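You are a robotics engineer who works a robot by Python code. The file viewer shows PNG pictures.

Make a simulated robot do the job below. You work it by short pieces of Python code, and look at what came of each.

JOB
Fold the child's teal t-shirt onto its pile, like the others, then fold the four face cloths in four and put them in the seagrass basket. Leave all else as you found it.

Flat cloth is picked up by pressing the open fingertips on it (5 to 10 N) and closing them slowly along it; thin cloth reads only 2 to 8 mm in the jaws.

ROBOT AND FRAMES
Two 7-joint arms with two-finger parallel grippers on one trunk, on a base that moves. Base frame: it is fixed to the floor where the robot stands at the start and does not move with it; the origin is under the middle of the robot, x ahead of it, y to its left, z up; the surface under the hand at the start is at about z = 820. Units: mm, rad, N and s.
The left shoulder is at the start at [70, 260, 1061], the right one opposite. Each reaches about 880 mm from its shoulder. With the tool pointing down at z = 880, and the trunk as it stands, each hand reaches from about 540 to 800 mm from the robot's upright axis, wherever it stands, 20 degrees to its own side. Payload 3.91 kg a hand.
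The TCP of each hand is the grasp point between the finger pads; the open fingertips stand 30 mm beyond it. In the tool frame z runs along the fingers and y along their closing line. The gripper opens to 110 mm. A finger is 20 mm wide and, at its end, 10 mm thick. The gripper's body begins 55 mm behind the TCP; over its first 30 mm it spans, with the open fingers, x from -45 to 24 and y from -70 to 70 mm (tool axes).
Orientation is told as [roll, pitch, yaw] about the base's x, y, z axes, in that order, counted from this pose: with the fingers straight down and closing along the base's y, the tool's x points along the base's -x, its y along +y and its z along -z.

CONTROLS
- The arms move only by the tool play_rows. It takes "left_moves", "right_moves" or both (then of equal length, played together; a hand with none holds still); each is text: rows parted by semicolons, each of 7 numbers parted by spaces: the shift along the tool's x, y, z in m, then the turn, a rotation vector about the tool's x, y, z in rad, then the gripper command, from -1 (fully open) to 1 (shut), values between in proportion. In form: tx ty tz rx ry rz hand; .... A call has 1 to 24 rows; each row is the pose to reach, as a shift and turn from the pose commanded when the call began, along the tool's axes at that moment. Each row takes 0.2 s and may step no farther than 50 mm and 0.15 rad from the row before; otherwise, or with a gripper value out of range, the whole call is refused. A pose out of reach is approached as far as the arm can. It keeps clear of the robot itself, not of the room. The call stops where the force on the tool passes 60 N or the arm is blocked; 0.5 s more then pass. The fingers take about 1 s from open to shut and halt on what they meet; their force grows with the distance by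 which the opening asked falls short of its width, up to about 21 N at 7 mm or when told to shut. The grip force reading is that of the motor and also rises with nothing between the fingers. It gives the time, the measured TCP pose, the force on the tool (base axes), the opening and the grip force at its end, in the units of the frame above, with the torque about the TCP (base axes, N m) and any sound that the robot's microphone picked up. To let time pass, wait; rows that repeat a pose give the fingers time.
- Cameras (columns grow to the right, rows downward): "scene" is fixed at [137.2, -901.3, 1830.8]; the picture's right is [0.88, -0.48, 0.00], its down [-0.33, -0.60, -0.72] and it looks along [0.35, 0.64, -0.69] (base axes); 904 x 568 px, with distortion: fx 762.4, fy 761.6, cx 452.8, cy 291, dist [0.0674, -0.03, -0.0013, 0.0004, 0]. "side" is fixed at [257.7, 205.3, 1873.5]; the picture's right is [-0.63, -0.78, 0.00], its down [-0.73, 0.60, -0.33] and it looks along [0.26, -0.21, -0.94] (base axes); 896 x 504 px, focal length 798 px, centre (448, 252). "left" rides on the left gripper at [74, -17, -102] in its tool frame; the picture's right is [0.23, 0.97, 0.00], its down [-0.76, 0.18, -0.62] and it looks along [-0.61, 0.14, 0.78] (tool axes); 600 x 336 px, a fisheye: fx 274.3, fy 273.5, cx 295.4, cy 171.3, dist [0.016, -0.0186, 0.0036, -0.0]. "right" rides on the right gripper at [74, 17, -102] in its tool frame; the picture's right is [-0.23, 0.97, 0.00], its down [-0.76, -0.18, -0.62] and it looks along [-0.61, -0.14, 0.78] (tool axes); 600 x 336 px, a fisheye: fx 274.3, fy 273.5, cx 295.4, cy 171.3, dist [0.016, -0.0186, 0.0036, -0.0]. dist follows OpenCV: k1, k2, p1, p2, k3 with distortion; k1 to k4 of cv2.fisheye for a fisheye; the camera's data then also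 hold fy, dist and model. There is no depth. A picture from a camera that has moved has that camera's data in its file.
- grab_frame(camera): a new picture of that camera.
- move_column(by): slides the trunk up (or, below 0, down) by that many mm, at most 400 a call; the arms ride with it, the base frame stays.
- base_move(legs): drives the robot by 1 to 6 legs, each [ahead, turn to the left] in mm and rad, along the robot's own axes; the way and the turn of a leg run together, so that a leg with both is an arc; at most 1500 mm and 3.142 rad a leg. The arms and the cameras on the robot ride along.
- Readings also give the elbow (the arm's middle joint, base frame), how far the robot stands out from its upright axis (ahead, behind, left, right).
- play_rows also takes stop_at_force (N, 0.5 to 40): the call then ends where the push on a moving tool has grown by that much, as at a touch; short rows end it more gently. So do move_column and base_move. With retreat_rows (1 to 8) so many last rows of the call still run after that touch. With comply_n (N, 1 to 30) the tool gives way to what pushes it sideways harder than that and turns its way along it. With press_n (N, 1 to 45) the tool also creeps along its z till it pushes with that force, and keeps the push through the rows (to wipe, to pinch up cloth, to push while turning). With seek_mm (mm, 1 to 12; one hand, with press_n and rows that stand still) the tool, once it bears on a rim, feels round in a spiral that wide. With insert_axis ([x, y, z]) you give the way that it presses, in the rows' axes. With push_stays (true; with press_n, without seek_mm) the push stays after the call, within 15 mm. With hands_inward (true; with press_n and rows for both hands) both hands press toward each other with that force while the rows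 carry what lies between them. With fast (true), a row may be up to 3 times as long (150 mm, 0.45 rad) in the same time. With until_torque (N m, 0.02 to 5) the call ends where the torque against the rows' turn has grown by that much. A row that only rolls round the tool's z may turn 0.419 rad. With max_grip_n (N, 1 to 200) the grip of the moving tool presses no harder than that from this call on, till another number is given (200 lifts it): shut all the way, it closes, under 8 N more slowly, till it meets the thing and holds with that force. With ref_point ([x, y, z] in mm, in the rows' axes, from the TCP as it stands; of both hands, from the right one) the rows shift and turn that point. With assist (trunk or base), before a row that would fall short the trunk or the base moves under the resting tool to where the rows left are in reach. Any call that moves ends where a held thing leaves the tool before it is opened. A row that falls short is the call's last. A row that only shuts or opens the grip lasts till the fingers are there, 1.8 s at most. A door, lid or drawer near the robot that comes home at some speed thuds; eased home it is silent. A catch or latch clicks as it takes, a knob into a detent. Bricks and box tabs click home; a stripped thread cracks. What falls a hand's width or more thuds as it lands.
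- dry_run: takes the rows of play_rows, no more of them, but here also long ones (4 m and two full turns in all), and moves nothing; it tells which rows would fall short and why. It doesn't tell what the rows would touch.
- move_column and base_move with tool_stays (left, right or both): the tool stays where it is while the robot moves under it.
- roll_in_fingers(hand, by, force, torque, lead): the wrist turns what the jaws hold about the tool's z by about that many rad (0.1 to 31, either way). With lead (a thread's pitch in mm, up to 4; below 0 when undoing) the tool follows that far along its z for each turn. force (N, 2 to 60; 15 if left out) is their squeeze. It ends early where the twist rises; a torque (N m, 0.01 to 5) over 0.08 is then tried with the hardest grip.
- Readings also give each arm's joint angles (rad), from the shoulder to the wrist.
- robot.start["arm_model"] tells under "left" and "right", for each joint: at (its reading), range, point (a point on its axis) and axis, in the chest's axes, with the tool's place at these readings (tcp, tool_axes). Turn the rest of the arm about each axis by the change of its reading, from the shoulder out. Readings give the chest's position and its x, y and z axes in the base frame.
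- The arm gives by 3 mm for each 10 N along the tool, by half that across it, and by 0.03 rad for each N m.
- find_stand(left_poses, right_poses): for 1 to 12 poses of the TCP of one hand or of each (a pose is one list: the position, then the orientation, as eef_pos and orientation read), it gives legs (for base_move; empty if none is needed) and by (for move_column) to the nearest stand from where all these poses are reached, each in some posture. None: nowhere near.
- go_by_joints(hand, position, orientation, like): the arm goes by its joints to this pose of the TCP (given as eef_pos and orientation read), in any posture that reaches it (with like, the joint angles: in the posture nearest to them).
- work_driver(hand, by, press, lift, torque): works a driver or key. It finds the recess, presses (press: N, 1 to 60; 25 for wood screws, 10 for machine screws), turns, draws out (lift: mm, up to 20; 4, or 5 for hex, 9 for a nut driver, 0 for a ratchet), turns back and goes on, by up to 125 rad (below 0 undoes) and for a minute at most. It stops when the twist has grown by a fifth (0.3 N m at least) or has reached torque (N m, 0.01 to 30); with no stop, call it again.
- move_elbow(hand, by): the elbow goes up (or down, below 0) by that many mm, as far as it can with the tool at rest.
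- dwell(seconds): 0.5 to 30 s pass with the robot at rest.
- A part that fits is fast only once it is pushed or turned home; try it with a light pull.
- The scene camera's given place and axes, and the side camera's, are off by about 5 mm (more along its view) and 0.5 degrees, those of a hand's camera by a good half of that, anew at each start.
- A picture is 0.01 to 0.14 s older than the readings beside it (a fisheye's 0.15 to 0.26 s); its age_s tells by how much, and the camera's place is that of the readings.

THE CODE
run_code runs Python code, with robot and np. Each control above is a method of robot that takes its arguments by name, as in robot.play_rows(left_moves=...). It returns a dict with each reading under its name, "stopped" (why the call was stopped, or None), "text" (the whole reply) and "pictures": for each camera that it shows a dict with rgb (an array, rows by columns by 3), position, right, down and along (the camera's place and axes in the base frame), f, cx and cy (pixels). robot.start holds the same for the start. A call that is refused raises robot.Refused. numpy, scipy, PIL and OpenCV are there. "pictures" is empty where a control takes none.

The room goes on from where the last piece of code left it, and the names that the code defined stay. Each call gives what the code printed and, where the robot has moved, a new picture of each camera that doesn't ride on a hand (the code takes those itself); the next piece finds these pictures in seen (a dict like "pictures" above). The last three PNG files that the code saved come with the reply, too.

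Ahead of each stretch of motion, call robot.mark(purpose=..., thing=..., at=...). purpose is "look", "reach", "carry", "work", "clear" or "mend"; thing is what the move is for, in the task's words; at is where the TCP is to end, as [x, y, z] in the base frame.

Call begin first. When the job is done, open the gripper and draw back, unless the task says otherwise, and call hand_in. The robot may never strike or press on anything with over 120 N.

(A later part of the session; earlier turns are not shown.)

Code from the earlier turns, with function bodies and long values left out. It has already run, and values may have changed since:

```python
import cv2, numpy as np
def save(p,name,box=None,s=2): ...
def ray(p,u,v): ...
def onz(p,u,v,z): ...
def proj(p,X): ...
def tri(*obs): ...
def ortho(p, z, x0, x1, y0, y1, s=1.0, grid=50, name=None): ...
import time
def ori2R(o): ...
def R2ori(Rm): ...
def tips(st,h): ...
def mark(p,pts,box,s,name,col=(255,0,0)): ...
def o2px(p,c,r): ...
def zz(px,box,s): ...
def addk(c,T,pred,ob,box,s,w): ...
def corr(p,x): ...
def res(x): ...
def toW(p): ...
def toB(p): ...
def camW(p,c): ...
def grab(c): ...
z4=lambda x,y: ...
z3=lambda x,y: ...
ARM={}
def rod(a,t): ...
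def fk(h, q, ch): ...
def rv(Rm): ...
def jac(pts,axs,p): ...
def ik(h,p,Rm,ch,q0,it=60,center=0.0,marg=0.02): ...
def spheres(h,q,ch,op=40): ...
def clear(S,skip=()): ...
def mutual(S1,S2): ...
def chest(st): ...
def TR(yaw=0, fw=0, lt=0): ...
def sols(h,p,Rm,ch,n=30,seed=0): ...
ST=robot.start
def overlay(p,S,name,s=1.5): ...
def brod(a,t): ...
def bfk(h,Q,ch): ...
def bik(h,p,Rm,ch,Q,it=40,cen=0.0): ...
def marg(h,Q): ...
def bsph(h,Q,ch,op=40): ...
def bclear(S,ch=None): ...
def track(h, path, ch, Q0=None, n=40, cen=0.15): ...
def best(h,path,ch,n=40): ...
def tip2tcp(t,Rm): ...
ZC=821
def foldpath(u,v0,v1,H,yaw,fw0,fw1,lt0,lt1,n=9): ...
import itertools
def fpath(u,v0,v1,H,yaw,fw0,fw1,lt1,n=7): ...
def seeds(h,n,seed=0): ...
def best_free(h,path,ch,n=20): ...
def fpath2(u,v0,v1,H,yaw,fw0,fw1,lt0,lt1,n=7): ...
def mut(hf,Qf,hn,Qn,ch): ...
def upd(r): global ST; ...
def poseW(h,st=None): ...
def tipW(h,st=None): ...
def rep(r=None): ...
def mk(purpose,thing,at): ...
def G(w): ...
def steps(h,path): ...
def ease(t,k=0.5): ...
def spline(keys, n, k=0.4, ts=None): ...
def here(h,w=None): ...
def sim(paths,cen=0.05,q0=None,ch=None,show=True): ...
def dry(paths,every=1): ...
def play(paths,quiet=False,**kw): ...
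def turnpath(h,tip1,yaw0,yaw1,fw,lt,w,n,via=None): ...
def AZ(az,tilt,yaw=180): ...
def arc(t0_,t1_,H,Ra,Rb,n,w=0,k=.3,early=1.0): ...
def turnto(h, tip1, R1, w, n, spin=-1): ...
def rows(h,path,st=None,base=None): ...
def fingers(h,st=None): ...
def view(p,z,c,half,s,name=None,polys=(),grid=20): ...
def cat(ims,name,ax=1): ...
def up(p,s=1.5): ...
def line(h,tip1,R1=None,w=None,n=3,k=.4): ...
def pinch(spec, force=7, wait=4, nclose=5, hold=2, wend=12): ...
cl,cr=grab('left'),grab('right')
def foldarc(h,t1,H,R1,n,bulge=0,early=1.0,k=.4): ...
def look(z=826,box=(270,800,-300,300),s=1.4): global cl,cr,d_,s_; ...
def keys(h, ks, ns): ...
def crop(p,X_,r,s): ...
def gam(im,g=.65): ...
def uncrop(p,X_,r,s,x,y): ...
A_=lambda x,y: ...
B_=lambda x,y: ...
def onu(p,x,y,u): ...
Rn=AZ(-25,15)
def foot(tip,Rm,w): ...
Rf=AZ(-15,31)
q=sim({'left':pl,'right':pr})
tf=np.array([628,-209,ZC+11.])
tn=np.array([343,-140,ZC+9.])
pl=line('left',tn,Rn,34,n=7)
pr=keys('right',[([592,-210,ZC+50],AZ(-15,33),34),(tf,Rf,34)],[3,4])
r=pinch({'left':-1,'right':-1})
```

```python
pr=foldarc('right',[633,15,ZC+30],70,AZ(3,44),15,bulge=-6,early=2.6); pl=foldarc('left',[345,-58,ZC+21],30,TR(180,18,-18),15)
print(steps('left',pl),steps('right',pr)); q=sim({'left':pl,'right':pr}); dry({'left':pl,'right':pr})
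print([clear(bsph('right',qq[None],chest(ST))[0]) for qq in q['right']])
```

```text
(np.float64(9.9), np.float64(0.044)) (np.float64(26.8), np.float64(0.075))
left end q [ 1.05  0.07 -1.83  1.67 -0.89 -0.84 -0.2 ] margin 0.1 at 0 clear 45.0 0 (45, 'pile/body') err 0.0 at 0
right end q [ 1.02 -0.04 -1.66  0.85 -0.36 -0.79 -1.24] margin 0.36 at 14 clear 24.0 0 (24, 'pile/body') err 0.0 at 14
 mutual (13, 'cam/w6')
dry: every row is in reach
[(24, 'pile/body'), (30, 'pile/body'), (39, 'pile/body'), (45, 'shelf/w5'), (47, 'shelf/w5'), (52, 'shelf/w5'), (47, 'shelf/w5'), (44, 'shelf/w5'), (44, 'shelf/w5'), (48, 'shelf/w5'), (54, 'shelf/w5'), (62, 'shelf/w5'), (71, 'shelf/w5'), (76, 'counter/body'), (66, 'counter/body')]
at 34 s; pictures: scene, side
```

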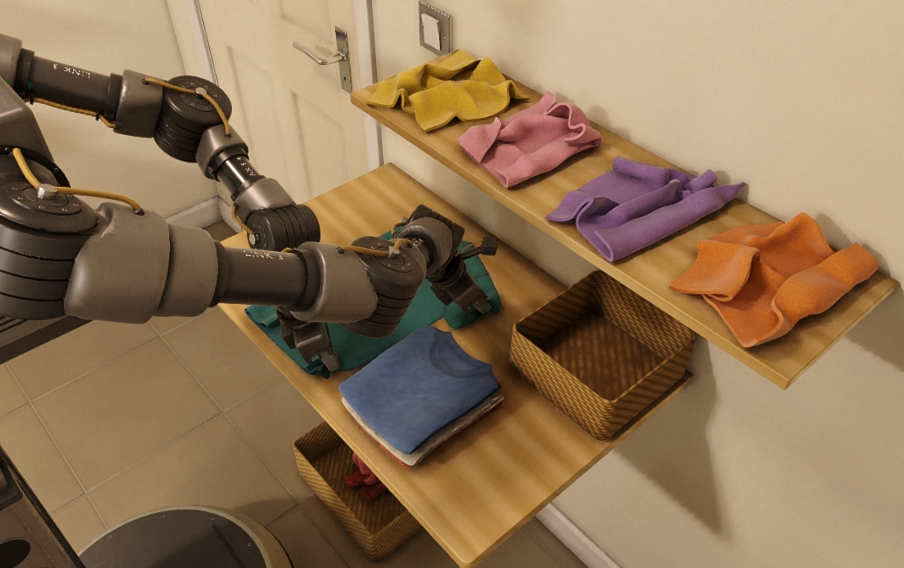

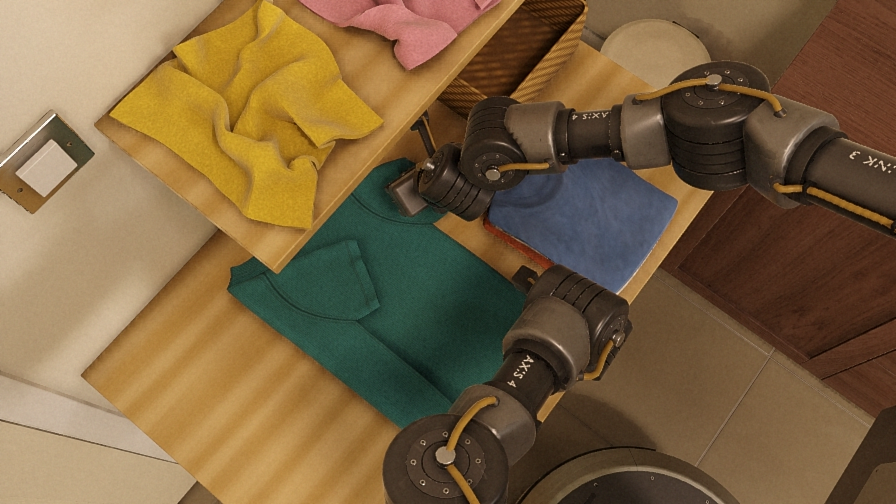

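```python
pl=foldarc('left',[346,-58,ZC+22],30,TR(180,28,-18),15,early=1.5)
q=sim({'left':pl,'right':pr})
mk('work','teal t-shirt',[612,14,ZC+52])
r=play({'left':pl,'right':pr}); look()
```

```text
left end q [ 1.04  0.03 -1.93  1.71 -0.81 -1.07 -0.16] margin 0.11 at 0 clear 45.0 0 (45, 'pile/body') err 0.0 at 9
right end q [ 1.02 -0.04 -1.66  0.85 -0.36 -0.79 -1.24] margin 0.36 at 14 clear 24.0 0 (24, 'pile/body') err 0.0 at 14
 mutual (44, 'cam/w6')
t 37.9 stopped None chest [ -67.5    7.7 1361.5] 0.0
  left tip [347.4 -56.7 840.5] z [ 0.47 -0.27 -0.84] y [-0.   -0.95  0.31] op 4.2 gf 5.1 F [ 0.6 -0.2  0.5] q [ 1.07  0.02 -1.98  1.71 -0.79 -1.05 -0.12] (61, 'counter/body')
  right tip [634.7  15.6 847.3] z [ 0.69  0.03 -0.73] y [ 0.05 -1.    0.  ] op 3.8 gf 7.9 F [-0.5 -0.3  0.1] q [ 1.02 -0.05 -1.66  0.82 -0.37 -0.78 -1.24] (65, 'counter/body')
at 38 s; pictures: scene, side, a.png, b.png
```

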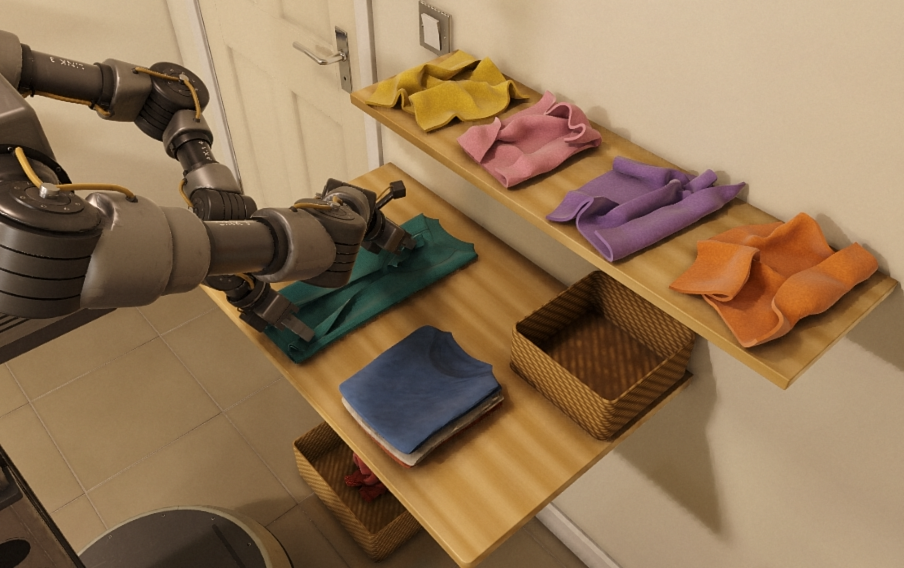

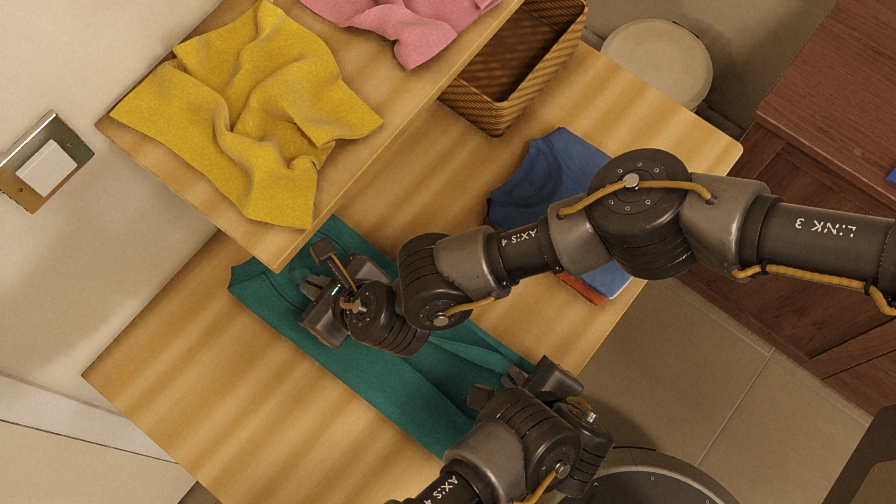

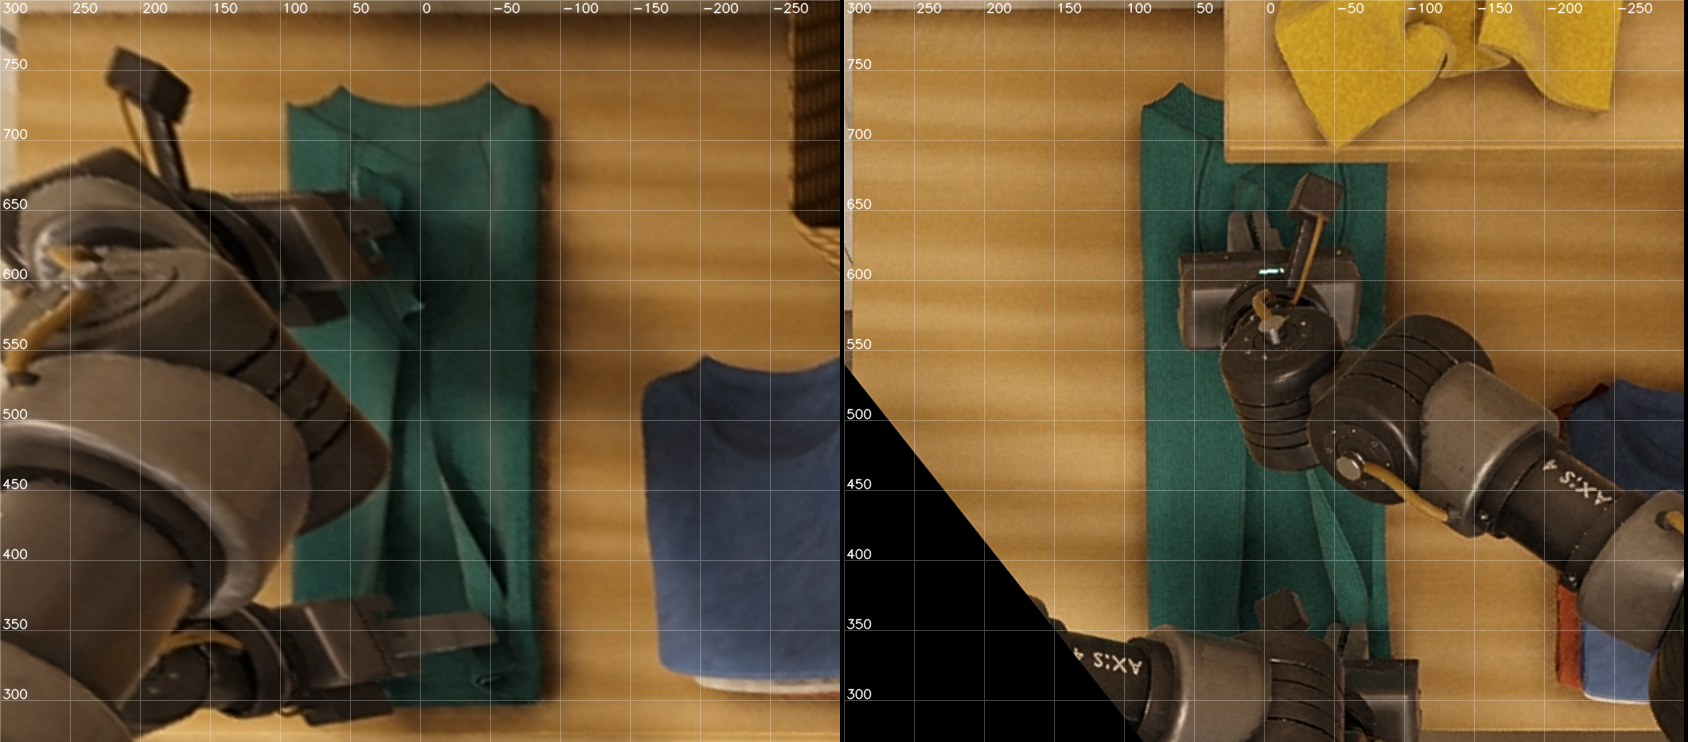

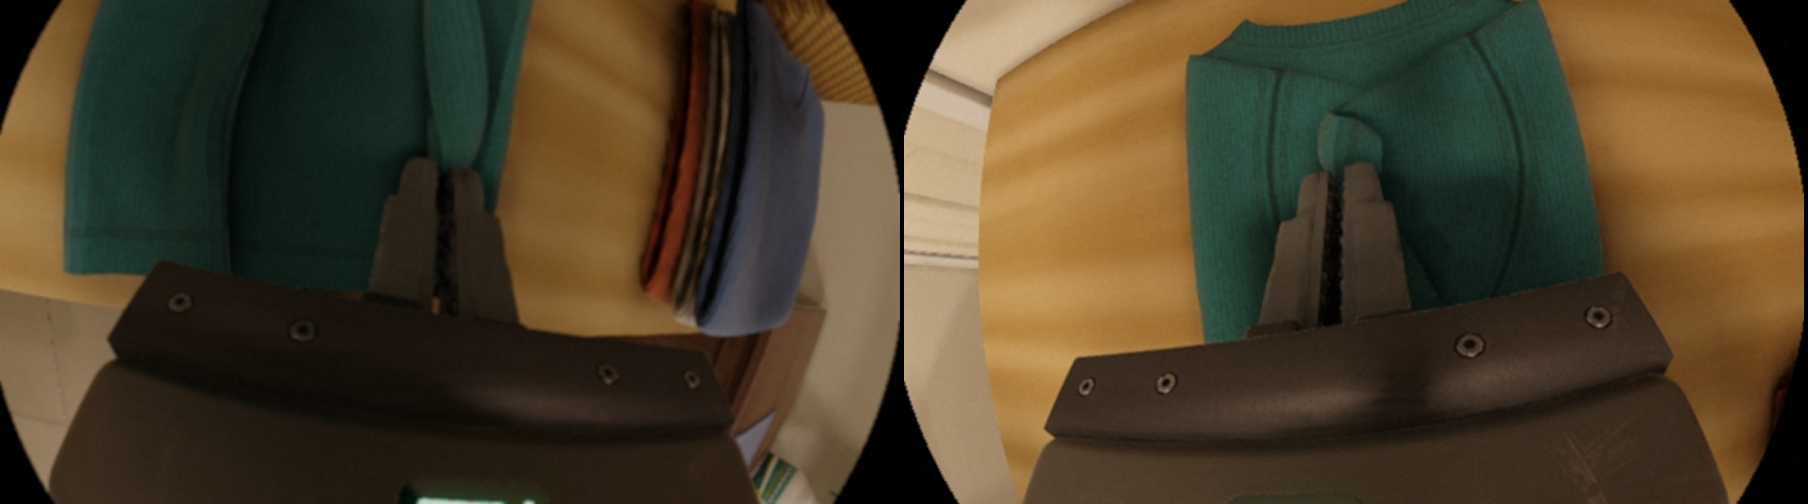

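```python
tl,tr=tipW('left'),tipW('right')
pr=keys('right',[(tr+[0,16,2],None,38),(tr+[0,62,10],AZ(10,44),38),([570,50,ZC+80],AZ(18,40),38)],[3,4,3])
pl=keys('left',[([348,-50,ZC+19],TR(180,26,-8),26),([348,-8,ZC+16],TR(180,24,-6),22),([335,60,ZC+65],TR(180,22,-15),30)],[3,4,3])
print(steps('left',pl),steps('right',pr)); q=sim({'left':pl,'right':pr}); dry({'left':pl,'right':pr})
mk('clear','teal t-shirt',[570,50,ZC+100])
r=play({'left':pl,'right':pr}); look()
```

```text
(np.float64(36.9), np.float64(0.059)) (np.float64(39.1), np.float64(0.052))
left end q [ 1.14  0.3  -1.86  2.05 -1.09 -0.97  0.02] margin 0.23 at 6 clear 65.0 0 (65, 'counter/body') err 0.0 at 9
right end q [ 1.07  0.09 -1.58  1.27 -0.62 -0.86 -1.23] margin 0.22 at 5 clear 64.0 0 (64, 'counter/body') err 0.0 at 5
 mutual (13, 'w5/fore')
dry: every row is in reach
t 40.5 stopped None chest [ -66.7    8.  1361. ] 0.0
  left tip [334.9  60.1 886.1] z [ 0.38 -0.23 -0.9 ] y [ 0.01 -0.97  0.25] op 30.0 gf 0.2 F [0.  0.2 0.4] q [ 1.11  0.3  -1.82  2.05 -1.14 -0.98  0.04] (115, 'counter/finger')
  right tip [570.3  49.5 901. ] z [ 0.62  0.2  -0.76] y [ 0.31 -0.95  0.  ] op 38.0 gf 0.1 F [ 0.2 -0.1  0. ] q [ 1.08  0.09 -1.61  1.28 -0.61 -0.87 -1.2 ] (66, 'shelf/w5')
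at 41 s; pictures: scene, side, a.png, b.png
```

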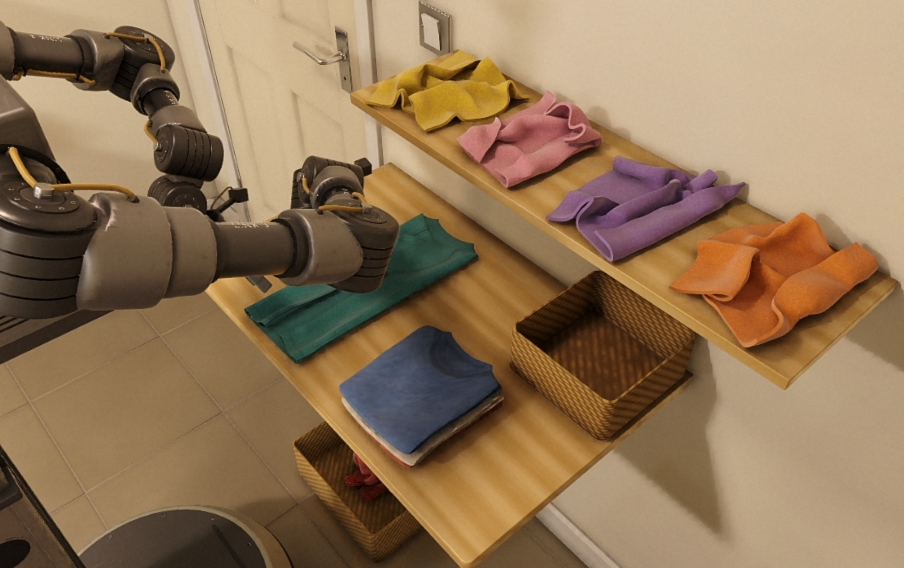

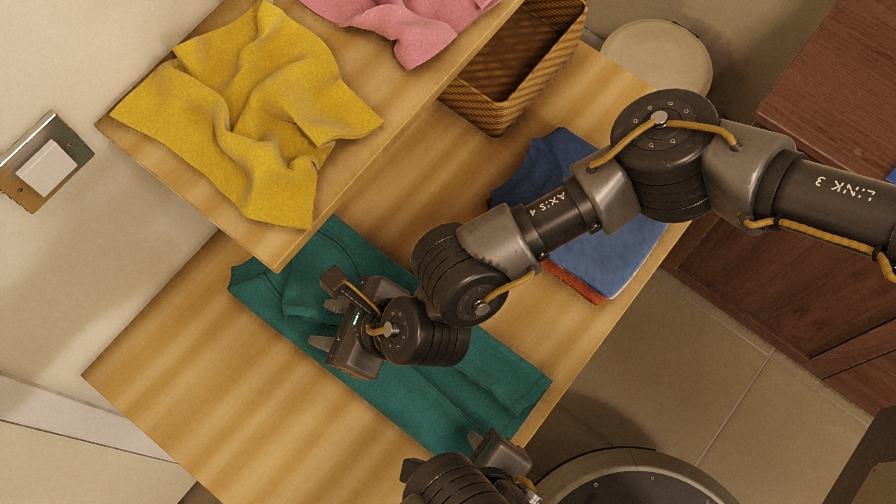

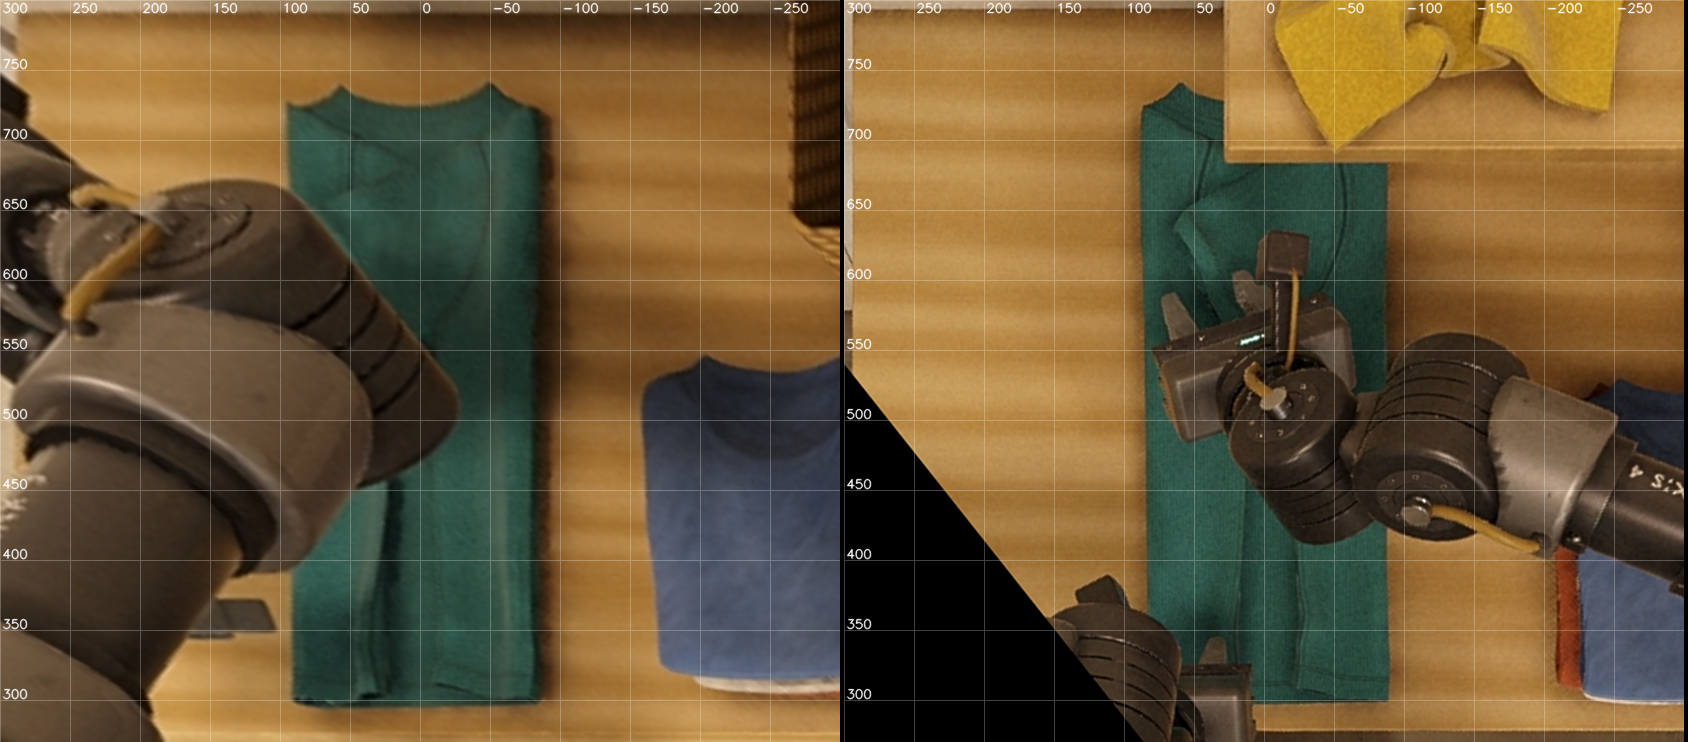

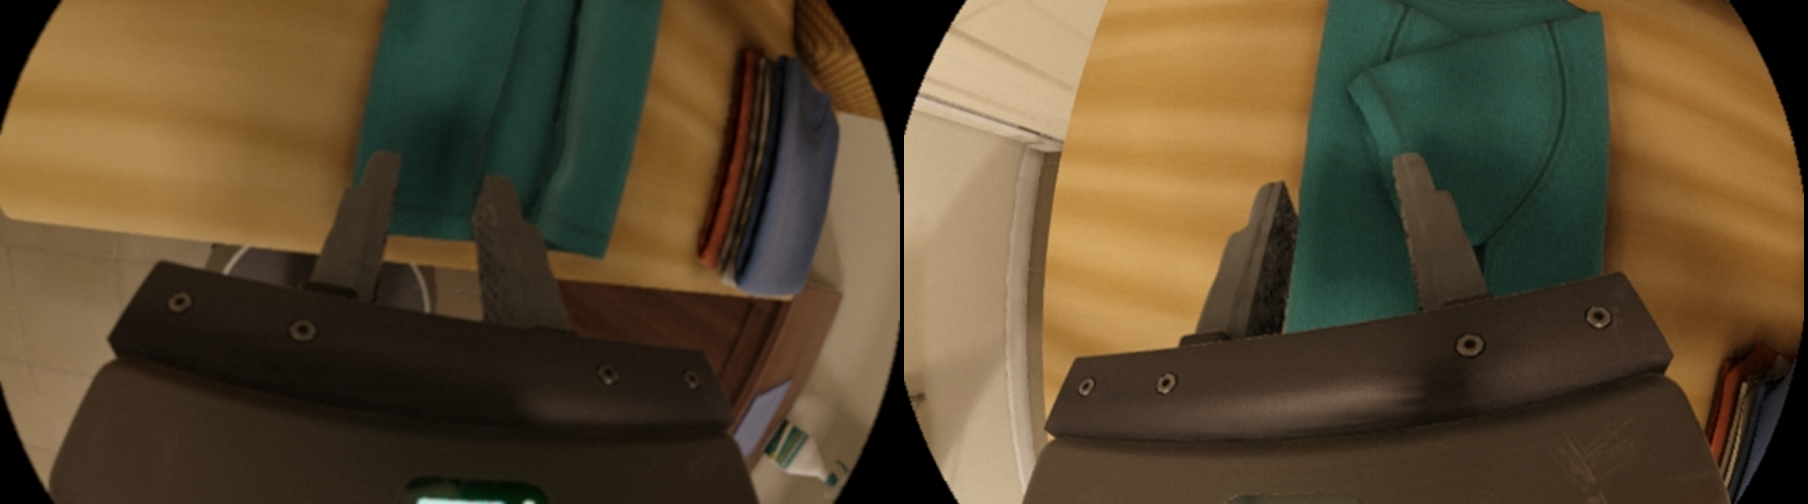

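```python
def tiltR(yaw,fw,lt):
    # yaw about vertical, then swing so that the fingers point along (tan fw, tan lt, -1)
    d=np.array([np.tan(np.radians(fw)),np.tan(np.radians(lt)),-1]); d/=np.linalg.norm(d); ax=np.cross([0,0,-1],d); n=np.linalg.norm(ax)
    S=np.eye(3) if n<1e-9 else rod(ax/n,np.arccos(-d[2]))
    return S@TR(yaw)
def cands(h,path,ch,n=14,free7=False):
    r=ARM[h]['rng'][6].copy()
    if free7: ARM[h]['rng'][6]=(-20,20)
    try:
        Q=seeds(h,n); Q,e=bik(h,*path[0],ch,Q,it=25,cen=.15); Qs,M,Cl,E=track(h,path,ch,Q0=Q)
    finally: ARM[h]['rng'][6]=r
    sc_=np.minimum(M.min(1)*2,Cl.min(1)/100)-np.maximum(E.max(1)-2,0)/100
    i=np.argsort(-sc_)[:3]; return sc_[i],Qs[i]
def pairscore(pl,pr,ch,free7=True):
    a,QL=cands('left',pl,ch,free7=free7); b,QR=cands('right',pr,ch,free7=free7); bst=(-99,)
    SL=[bsph('left',q,ch,20) for q in QL]; SR=[bsph('right',q,ch,20) for q in QR]
    for i in range(3):
        for j in range(3):
            A,B=SL[i],SR[j]; m=(np.linalg.norm(A[:,:,None,:3]-B[:,None,:,:3],axis=3)-A[:,:,None,3]-B[:,None,:,3]).min()
            s=min(a[i],b[j],m/100)
            if s>bst[0]: bst=(s,a[i],b[j],m,QL[i],QR[j])
    return bst
def crossed(x):
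    cu,cv,cz,hd,fl,ll_,fr,lr,fl2,ll2,fr2,lr2=x; ch=[cu,cv,cz,np.radians(hd)]; pl=[];pr=[]
    for t in(0,.5,1):
        u=505-200*t; z=1095-205*t
        Rl=tiltR(90,fl+(fl2-fl)*t,ll_+(ll2-ll_)*t); Rr=tiltR(90,fr+(fr2-fr)*t,lr+(lr2-lr)*t)
        pl.append((tip2tcp([u,-356,z],Rl),Rl)); pr.append((tip2tcp([u,-232,z],Rr),Rr))
    return pairscore(pl,pr,ch)
lo=np.array([-150,-200,1150,-70]+[-50]*8); hi=np.array([90,150,1425,-10]+[50]*8)
rs=np.random.RandomState(1); t0=time.time()
mu=np.array([20,0,1330,-50,-10,-25,30,-10,-20,-15,30,-10.]); sg=np.array([50,70,70,10]+[18]*8)*1.
for g in range(14):
    Xs=np.clip(mu+sg*rs.randn(60,12),lo,hi); F=np.array([crossed(x)[0] for x in Xs]); i=np.argsort(-F)[:10]
    mu=Xs[i].mean(0); sg=.6*sg+.4*Xs[i].std(0)
    if g%3==1: print(g,F[i[0]].round(2),Xs[i[0]].round())
b=crossed(Xs[i[0]]); print(b, time.time()-t0)
```

```text
1 0.08 [ -32.   67. 1342.  -59.    8.   -1.   49.    0.  -36.   -8.   40.  -14.]
4 0.22 [  19.    6. 1418.  -41.   18.   -9.   38.  -26.  -33.   -9.   20.  -22.]
7 0.35 [  27.   29. 1397.  -46.   28.   -5.   44.  -35.  -27.  -11.   33.  -20.]
10 0.34 [  58.   59. 1425.  -51.   27.    3.   47.  -50.  -23.    1.   29.  -11.]
13 0.39 [   7.   74. 1424.  -50.   26.   -6.   43.  -37.  -17.   -2.   46.  -20.]
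(np.float64(0.3853221125322126), np.float64(0.3853221125322126), np.float64(0.4040103446738379), np.float64(43.94096529522368), array([[  1.75,  -0.1 ,  -2.23,   1.26,  -1.19,  -0.05, -13.46],
       [  1.54,  -0.09,  -2.14,   1.15,  -1.03,   0.09, -13.53],
       [  1.26,  -0.18,  -2.13,   0.79,  -0.85,   0.36, -13.71]]), array([[ 0.89, -0.2 , -1.38,  1.47, -0.11, -1.52, -7.17],
       [ 0.85,  0.08, -1.7 ,  1.72,  0.03, -1.36, -6.94],
       [ 0.96,  0.17, -2.31,  1.74,  0.55, -1.13, -6.81]])) 28.34709906578064
at 41 s; pictures: none, as the robot has not moved
```

```python
def bfold(cu,cz,lt0,fw1,lt1,H=120,yaw=-90):
    ch=[cu,8,cz,0]; pr=[];pl=[]
    for t in np.linspace(0,1,7):
        a=np.pi*t; u=505-180*np.cos(a); z=ZC+5+H*np.sin(a)+22*t; f=fw1*min(1,1.5*t); l=lt0+(lt1-lt0)*t
        Rr=tiltR(yaw,f,l); Rl=tiltR(-yaw,f,-l)
        pr.append((tip2tcp([u,-64,z],Rr),Rr)); pl.append((tip2tcp([u,64,z],Rl),Rl))
    return pairscore(pl,pr,ch,free7=False)
for cu,cz in itertools.product((-67,-20,20),(1361,1280)):
    out=[]
    for lt0,fw1,lt1 in itertools.product((25,),(20,30,40,48),(25,35,45)):
        b=bfold(cu,cz,lt0,fw1,lt1); out.append((round(float(b[0]),2),fw1,lt1))
    print(cu,cz,sorted(out)[::-1][:7])
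```

```text
-67 1361 [(0.33, 40, 35), (0.3, 40, 45), (0.27, 48, 35), (0.26, 40, 25), (0.21, 48, 45), (0.14, 48, 25), (-0.06, 30, 35)]
-67 1280 [(0.3, 40, 45), (0.28, 40, 35), (0.27, 48, 35), (0.21, 48, 45), (0.16, 40, 25), (0.14, 48, 25), (0.07, 30, 45)]
-20 1361 [(0.35, 40, 35), (0.3, 40, 45), (0.27, 48, 35), (0.26, 40, 25), (0.21, 48, 45), (0.14, 48, 25), (0.06, 30, 45)]
-20 1280 [(0.3, 40, 45), (0.27, 48, 35), (0.26, 40, 35), (0.21, 48, 45), (0.14, 48, 25), (0.11, 40, 25), (0.02, 30, 45)]
20 1361 [(0.34, 40, 35), (0.3, 40, 45), (0.27, 48, 35), (0.26, 40, 25), (0.21, 48, 45), (0.14, 48, 25), (0.03, 30, 45)]
20 1280 [(0.21, 40, 45), (0.19, 40, 35), (0.18, 48, 45), (0.17, 48, 35), (0.14, 48, 25), (0.07, 40, 25), (-0.06, 30, 45)]
at 41 s; pictures: none, as the robot has not moved
```

```python
RL0,RR0=tiltR(-90,0,-20),tiltR(-90,0,26)
tl0,tr0=np.array([322,60,ZC+16.]),np.array([322,-60,ZC+17.])
pl=keys('left',[([322,64,ZC+45],RL0,32)],[14]); pr=keys('right',[([440,-40,ZC+85],tiltR(-130,22,26),34),([322,-64,ZC+45],RR0,32)],[6,8])
print(steps('left',pl),steps('right',pr)); q=sim({'left':pl,'right':pr})
def halffold(t0_,t1_,H,yaw,lt0,fw1,lt1,n,w=0):
    out=[]; t0_=np.array(t0_,float); t1_=np.array(t1_,float)
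    for t in ease(np.arange(1,n+1)/n,.4):
        a=np.pi*t; p=t0_+(t1_-t0_)*(1-np.cos(a))/2; p[2]+=H*np.sin(a)
        out.append((p,tiltR(yaw,fw1*np.clip((t-.15)/.55,0,1),lt0+(lt1-lt0)*t),w))
    return out
pl2=[(tl0,RL0,32)]+halffold([335,60,ZC+7],[675,60,ZC+32],125,-90,-20,40,-30,12); pr2=[(tr0,RR0,32)]+halffold([335,-60,ZC+7],[675,-60,ZC+32],125,-90,26,40,32,12)
q2=sim({'left':pl2,'right':pr2},q0={h:q[h][-1] for h in q}); dry({'left':pl[1::2]+pl2,'right':pr[1::2]+pr2})
```

```text
(np.float64(2.0), np.float64(0.116)) (np.float64(31.6), np.float64(0.096))
left end q [ 1.05  0.43 -1.65  1.87 -1.03 -0.46  1.23] margin 0.28 at 2 clear 116.0 13 (101, 'counter/finger') err 0.0 at 0
right end q [ 1.15  0.53 -1.86  1.91 -0.73 -0.36 -2.  ] margin 0.58 at 10 clear 75.0 0 (75, 'shelf/w5') err 0.0 at 1
 mutual (53, 'body/body')
left end q [ 1.05  0.16 -1.66  0.77 -0.28 -0.15  0.42] margin 0.44 at 3 clear 53.0 9 (53, 'shelf/w6') err 0.0 at 12
right end q [ 1.1   0.19 -1.83  0.8  -0.2  -0.07 -2.57] margin 0.43 at 12 clear 18.0 9 (18, 'shelf/w5') err 0.0 at 12
 mutual (88, 'body/cam')
dry: every row is in reach
at 41 s; pictures: scene, side
```

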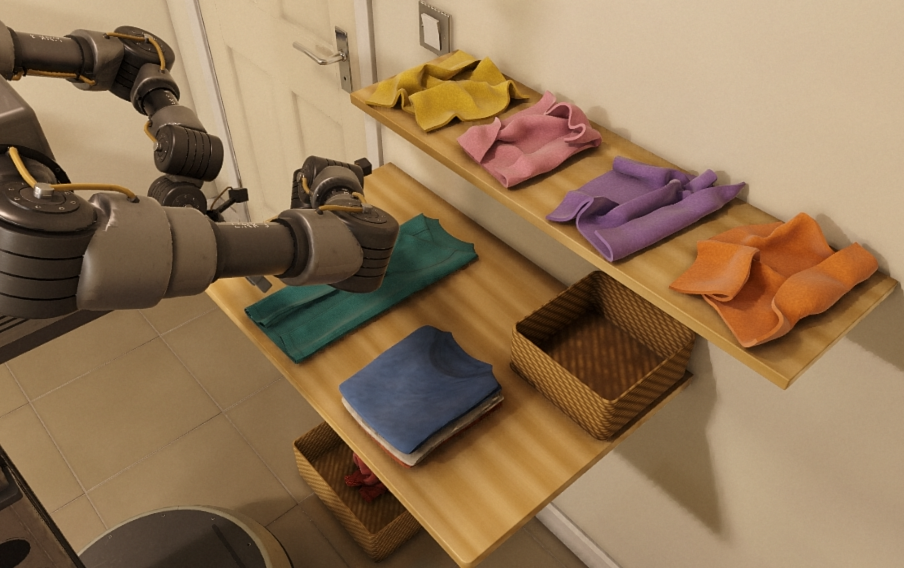

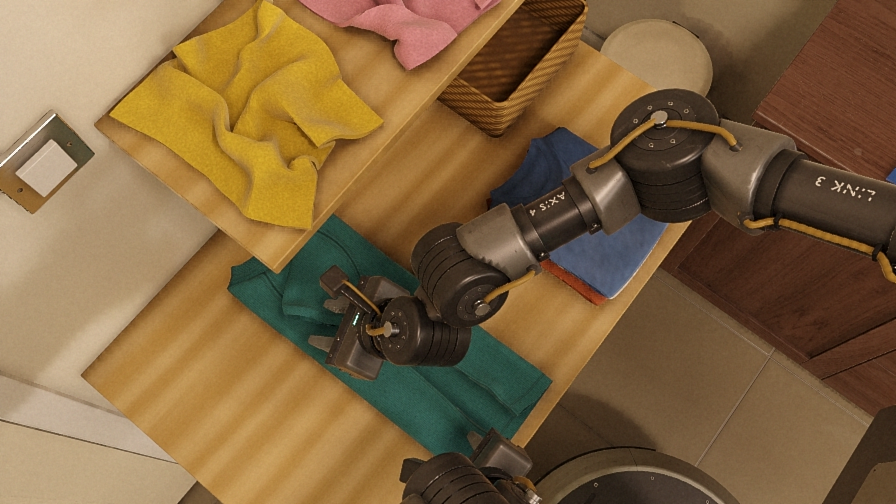

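```python
mk('reach','teal t-shirt',[322,-60,ZC+40])
r=play({'left':pl,'right':pr}); look()
cat([view(cl,828,tl0,80,4,polys=foot(tl0,RL0,32)),view(cr,828,tr0,80,4,polys=foot(tr0,RR0,32))],'c.png');
```

```text
t 43.8 stopped None chest [ -67.3    7.8 1361.9] 0.0
  left tip [322.4  64.3 865.8] z [-0.   -0.34 -0.94] y [ 1. -0. -0.] op 33.0 gf 0.2 F [0.7 0.4 0.4] q [ 0.95  0.44 -1.5   1.85 -1.14 -0.49  1.18] (102, 'counter/finger')
  right tip [320.7 -63.5 866.3] z [-0.    0.44 -0.9 ] y [ 1. -0. -0.] op 32.0 gf 0.1 F [ 0.4 -0.1 -0.1] q [ 1.13  0.53 -1.84  1.91 -0.74 -0.36 -2.01] (77, 'pile/body')
at 44 s; pictures: scene, side, a.png, b.png, c.png
```

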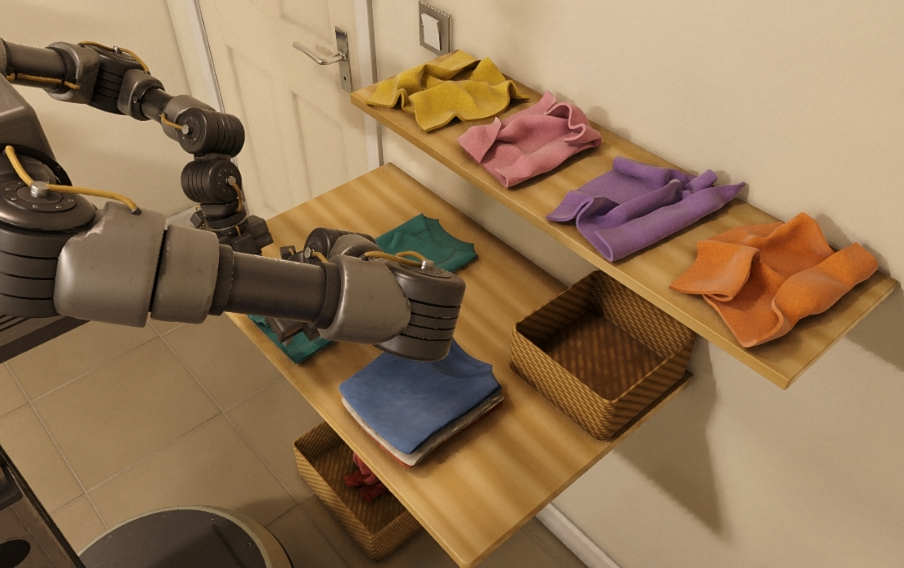

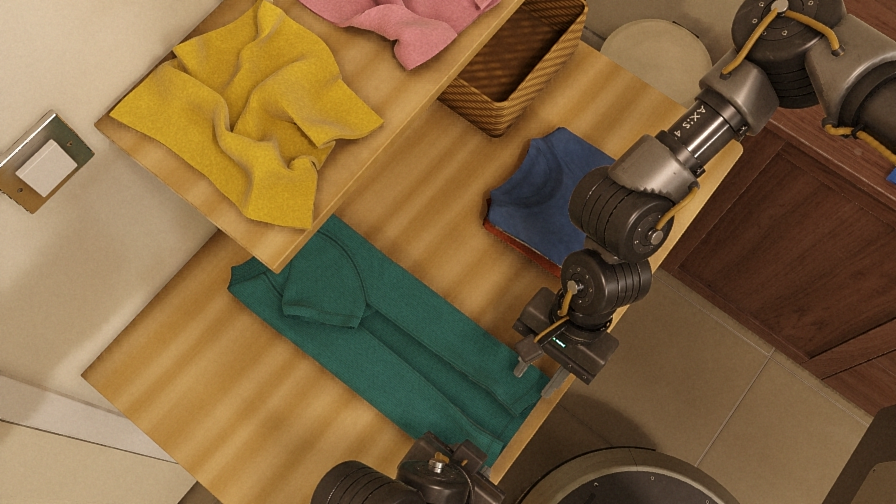

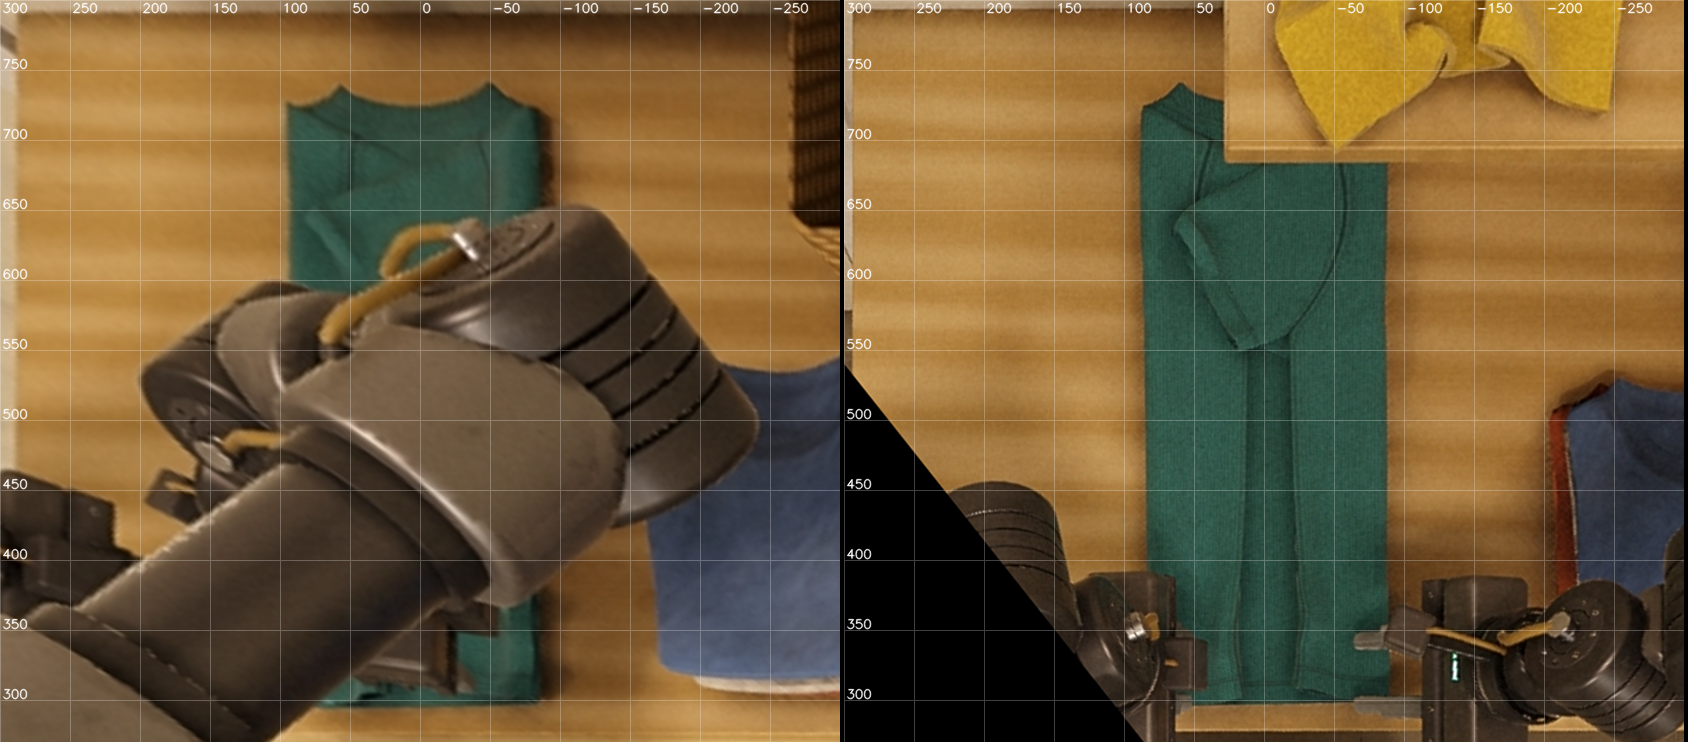

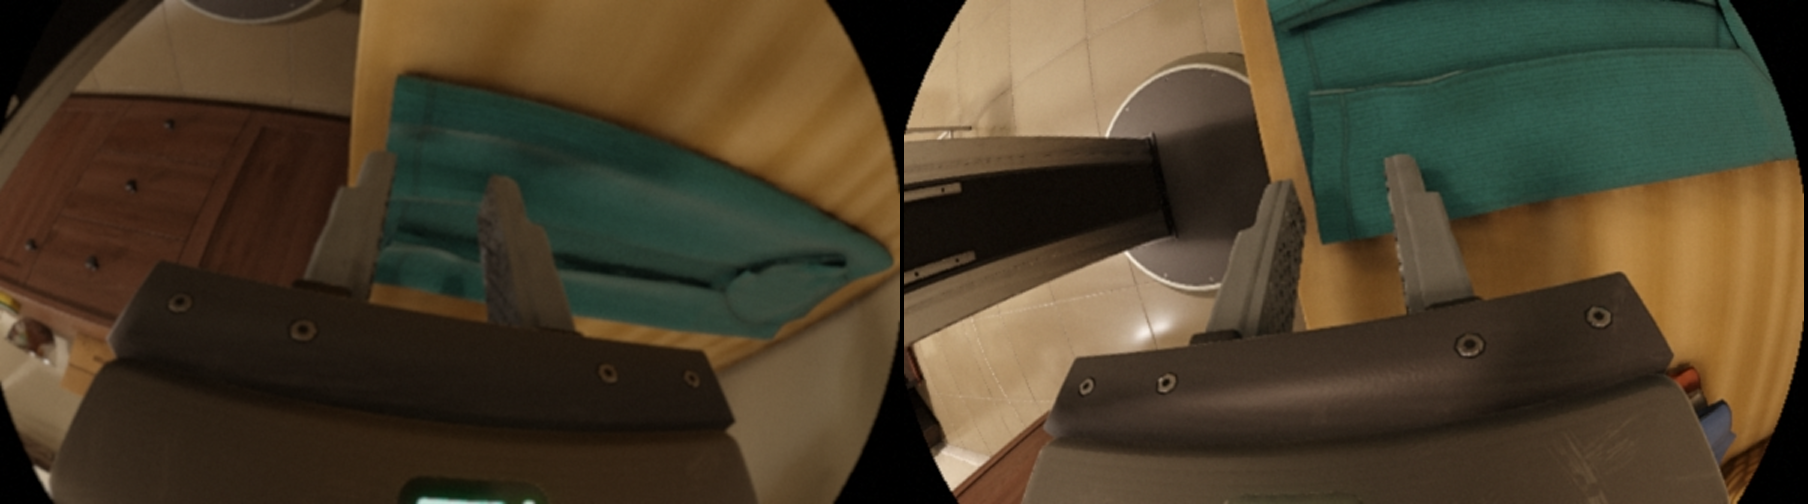

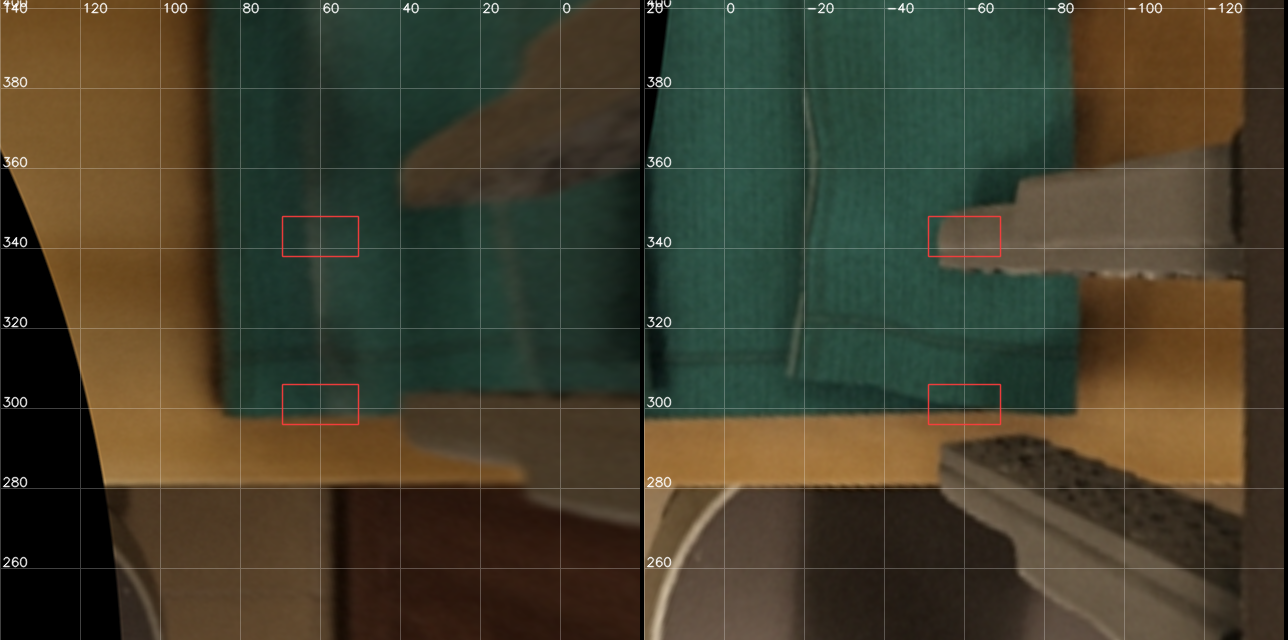

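```python
tl0,tr0=np.array([324,60,ZC+12.]),np.array([324,-60,ZC+13.])
mk('reach','teal t-shirt',tr0+[0,-13,27])
play({'left':line('left',tl0,RL0,32,4),'right':line('right',tr0,RR0,32,4)})
r=pinch({'left':1,'right':1}); look()
```

```text
t 45.5 stopped None chest [ -67.3    7.7 1360.8] 0.0
  left tip [324.1  59.9 832.6] z [ 0.01 -0.34 -0.94] y [ 1.   -0.    0.01] op 32.0 gf 0.0 F [0.8 0.3 0.7] q [ 0.89  0.42 -1.51  1.76 -1.06 -0.51  1.06] (68, 'counter/finger')
  right tip [324.6 -60.5 834.1] z [-0.    0.43 -0.9 ] y [ 1. -0. -0.] op 32.0 gf 0.1 F [ 0.4 -0.1  0.1] q [ 1.1   0.49 -1.88  1.81 -0.68 -0.35 -2.07] (60, 'pile/body')
t 48.2 stopped None chest [ -69.     7.6 1360.8] 0.0
  left tip [336.3  56.6 827.7] z [ 0.   -0.35 -0.94] y [ 1. -0.  0.] op 6.2 gf 11.3 F [-1.1  0.3  6.9] q [ 0.9   0.4  -1.5   1.7  -1.04 -0.48  1.02] (63, 'counter/finger')
  right tip [336.2 -55.8 828.3] z [-0.    0.44 -0.9 ] y [ 1.  0. -0.] op 3.9 gf 5.8 F [-1.6 -1.   7.4] q [ 1.09  0.47 -1.88  1.75 -0.67 -0.31 -2.1 ] (60, 'pile/body')
at 48 s; pictures: scene, side, a.png, b.png
```

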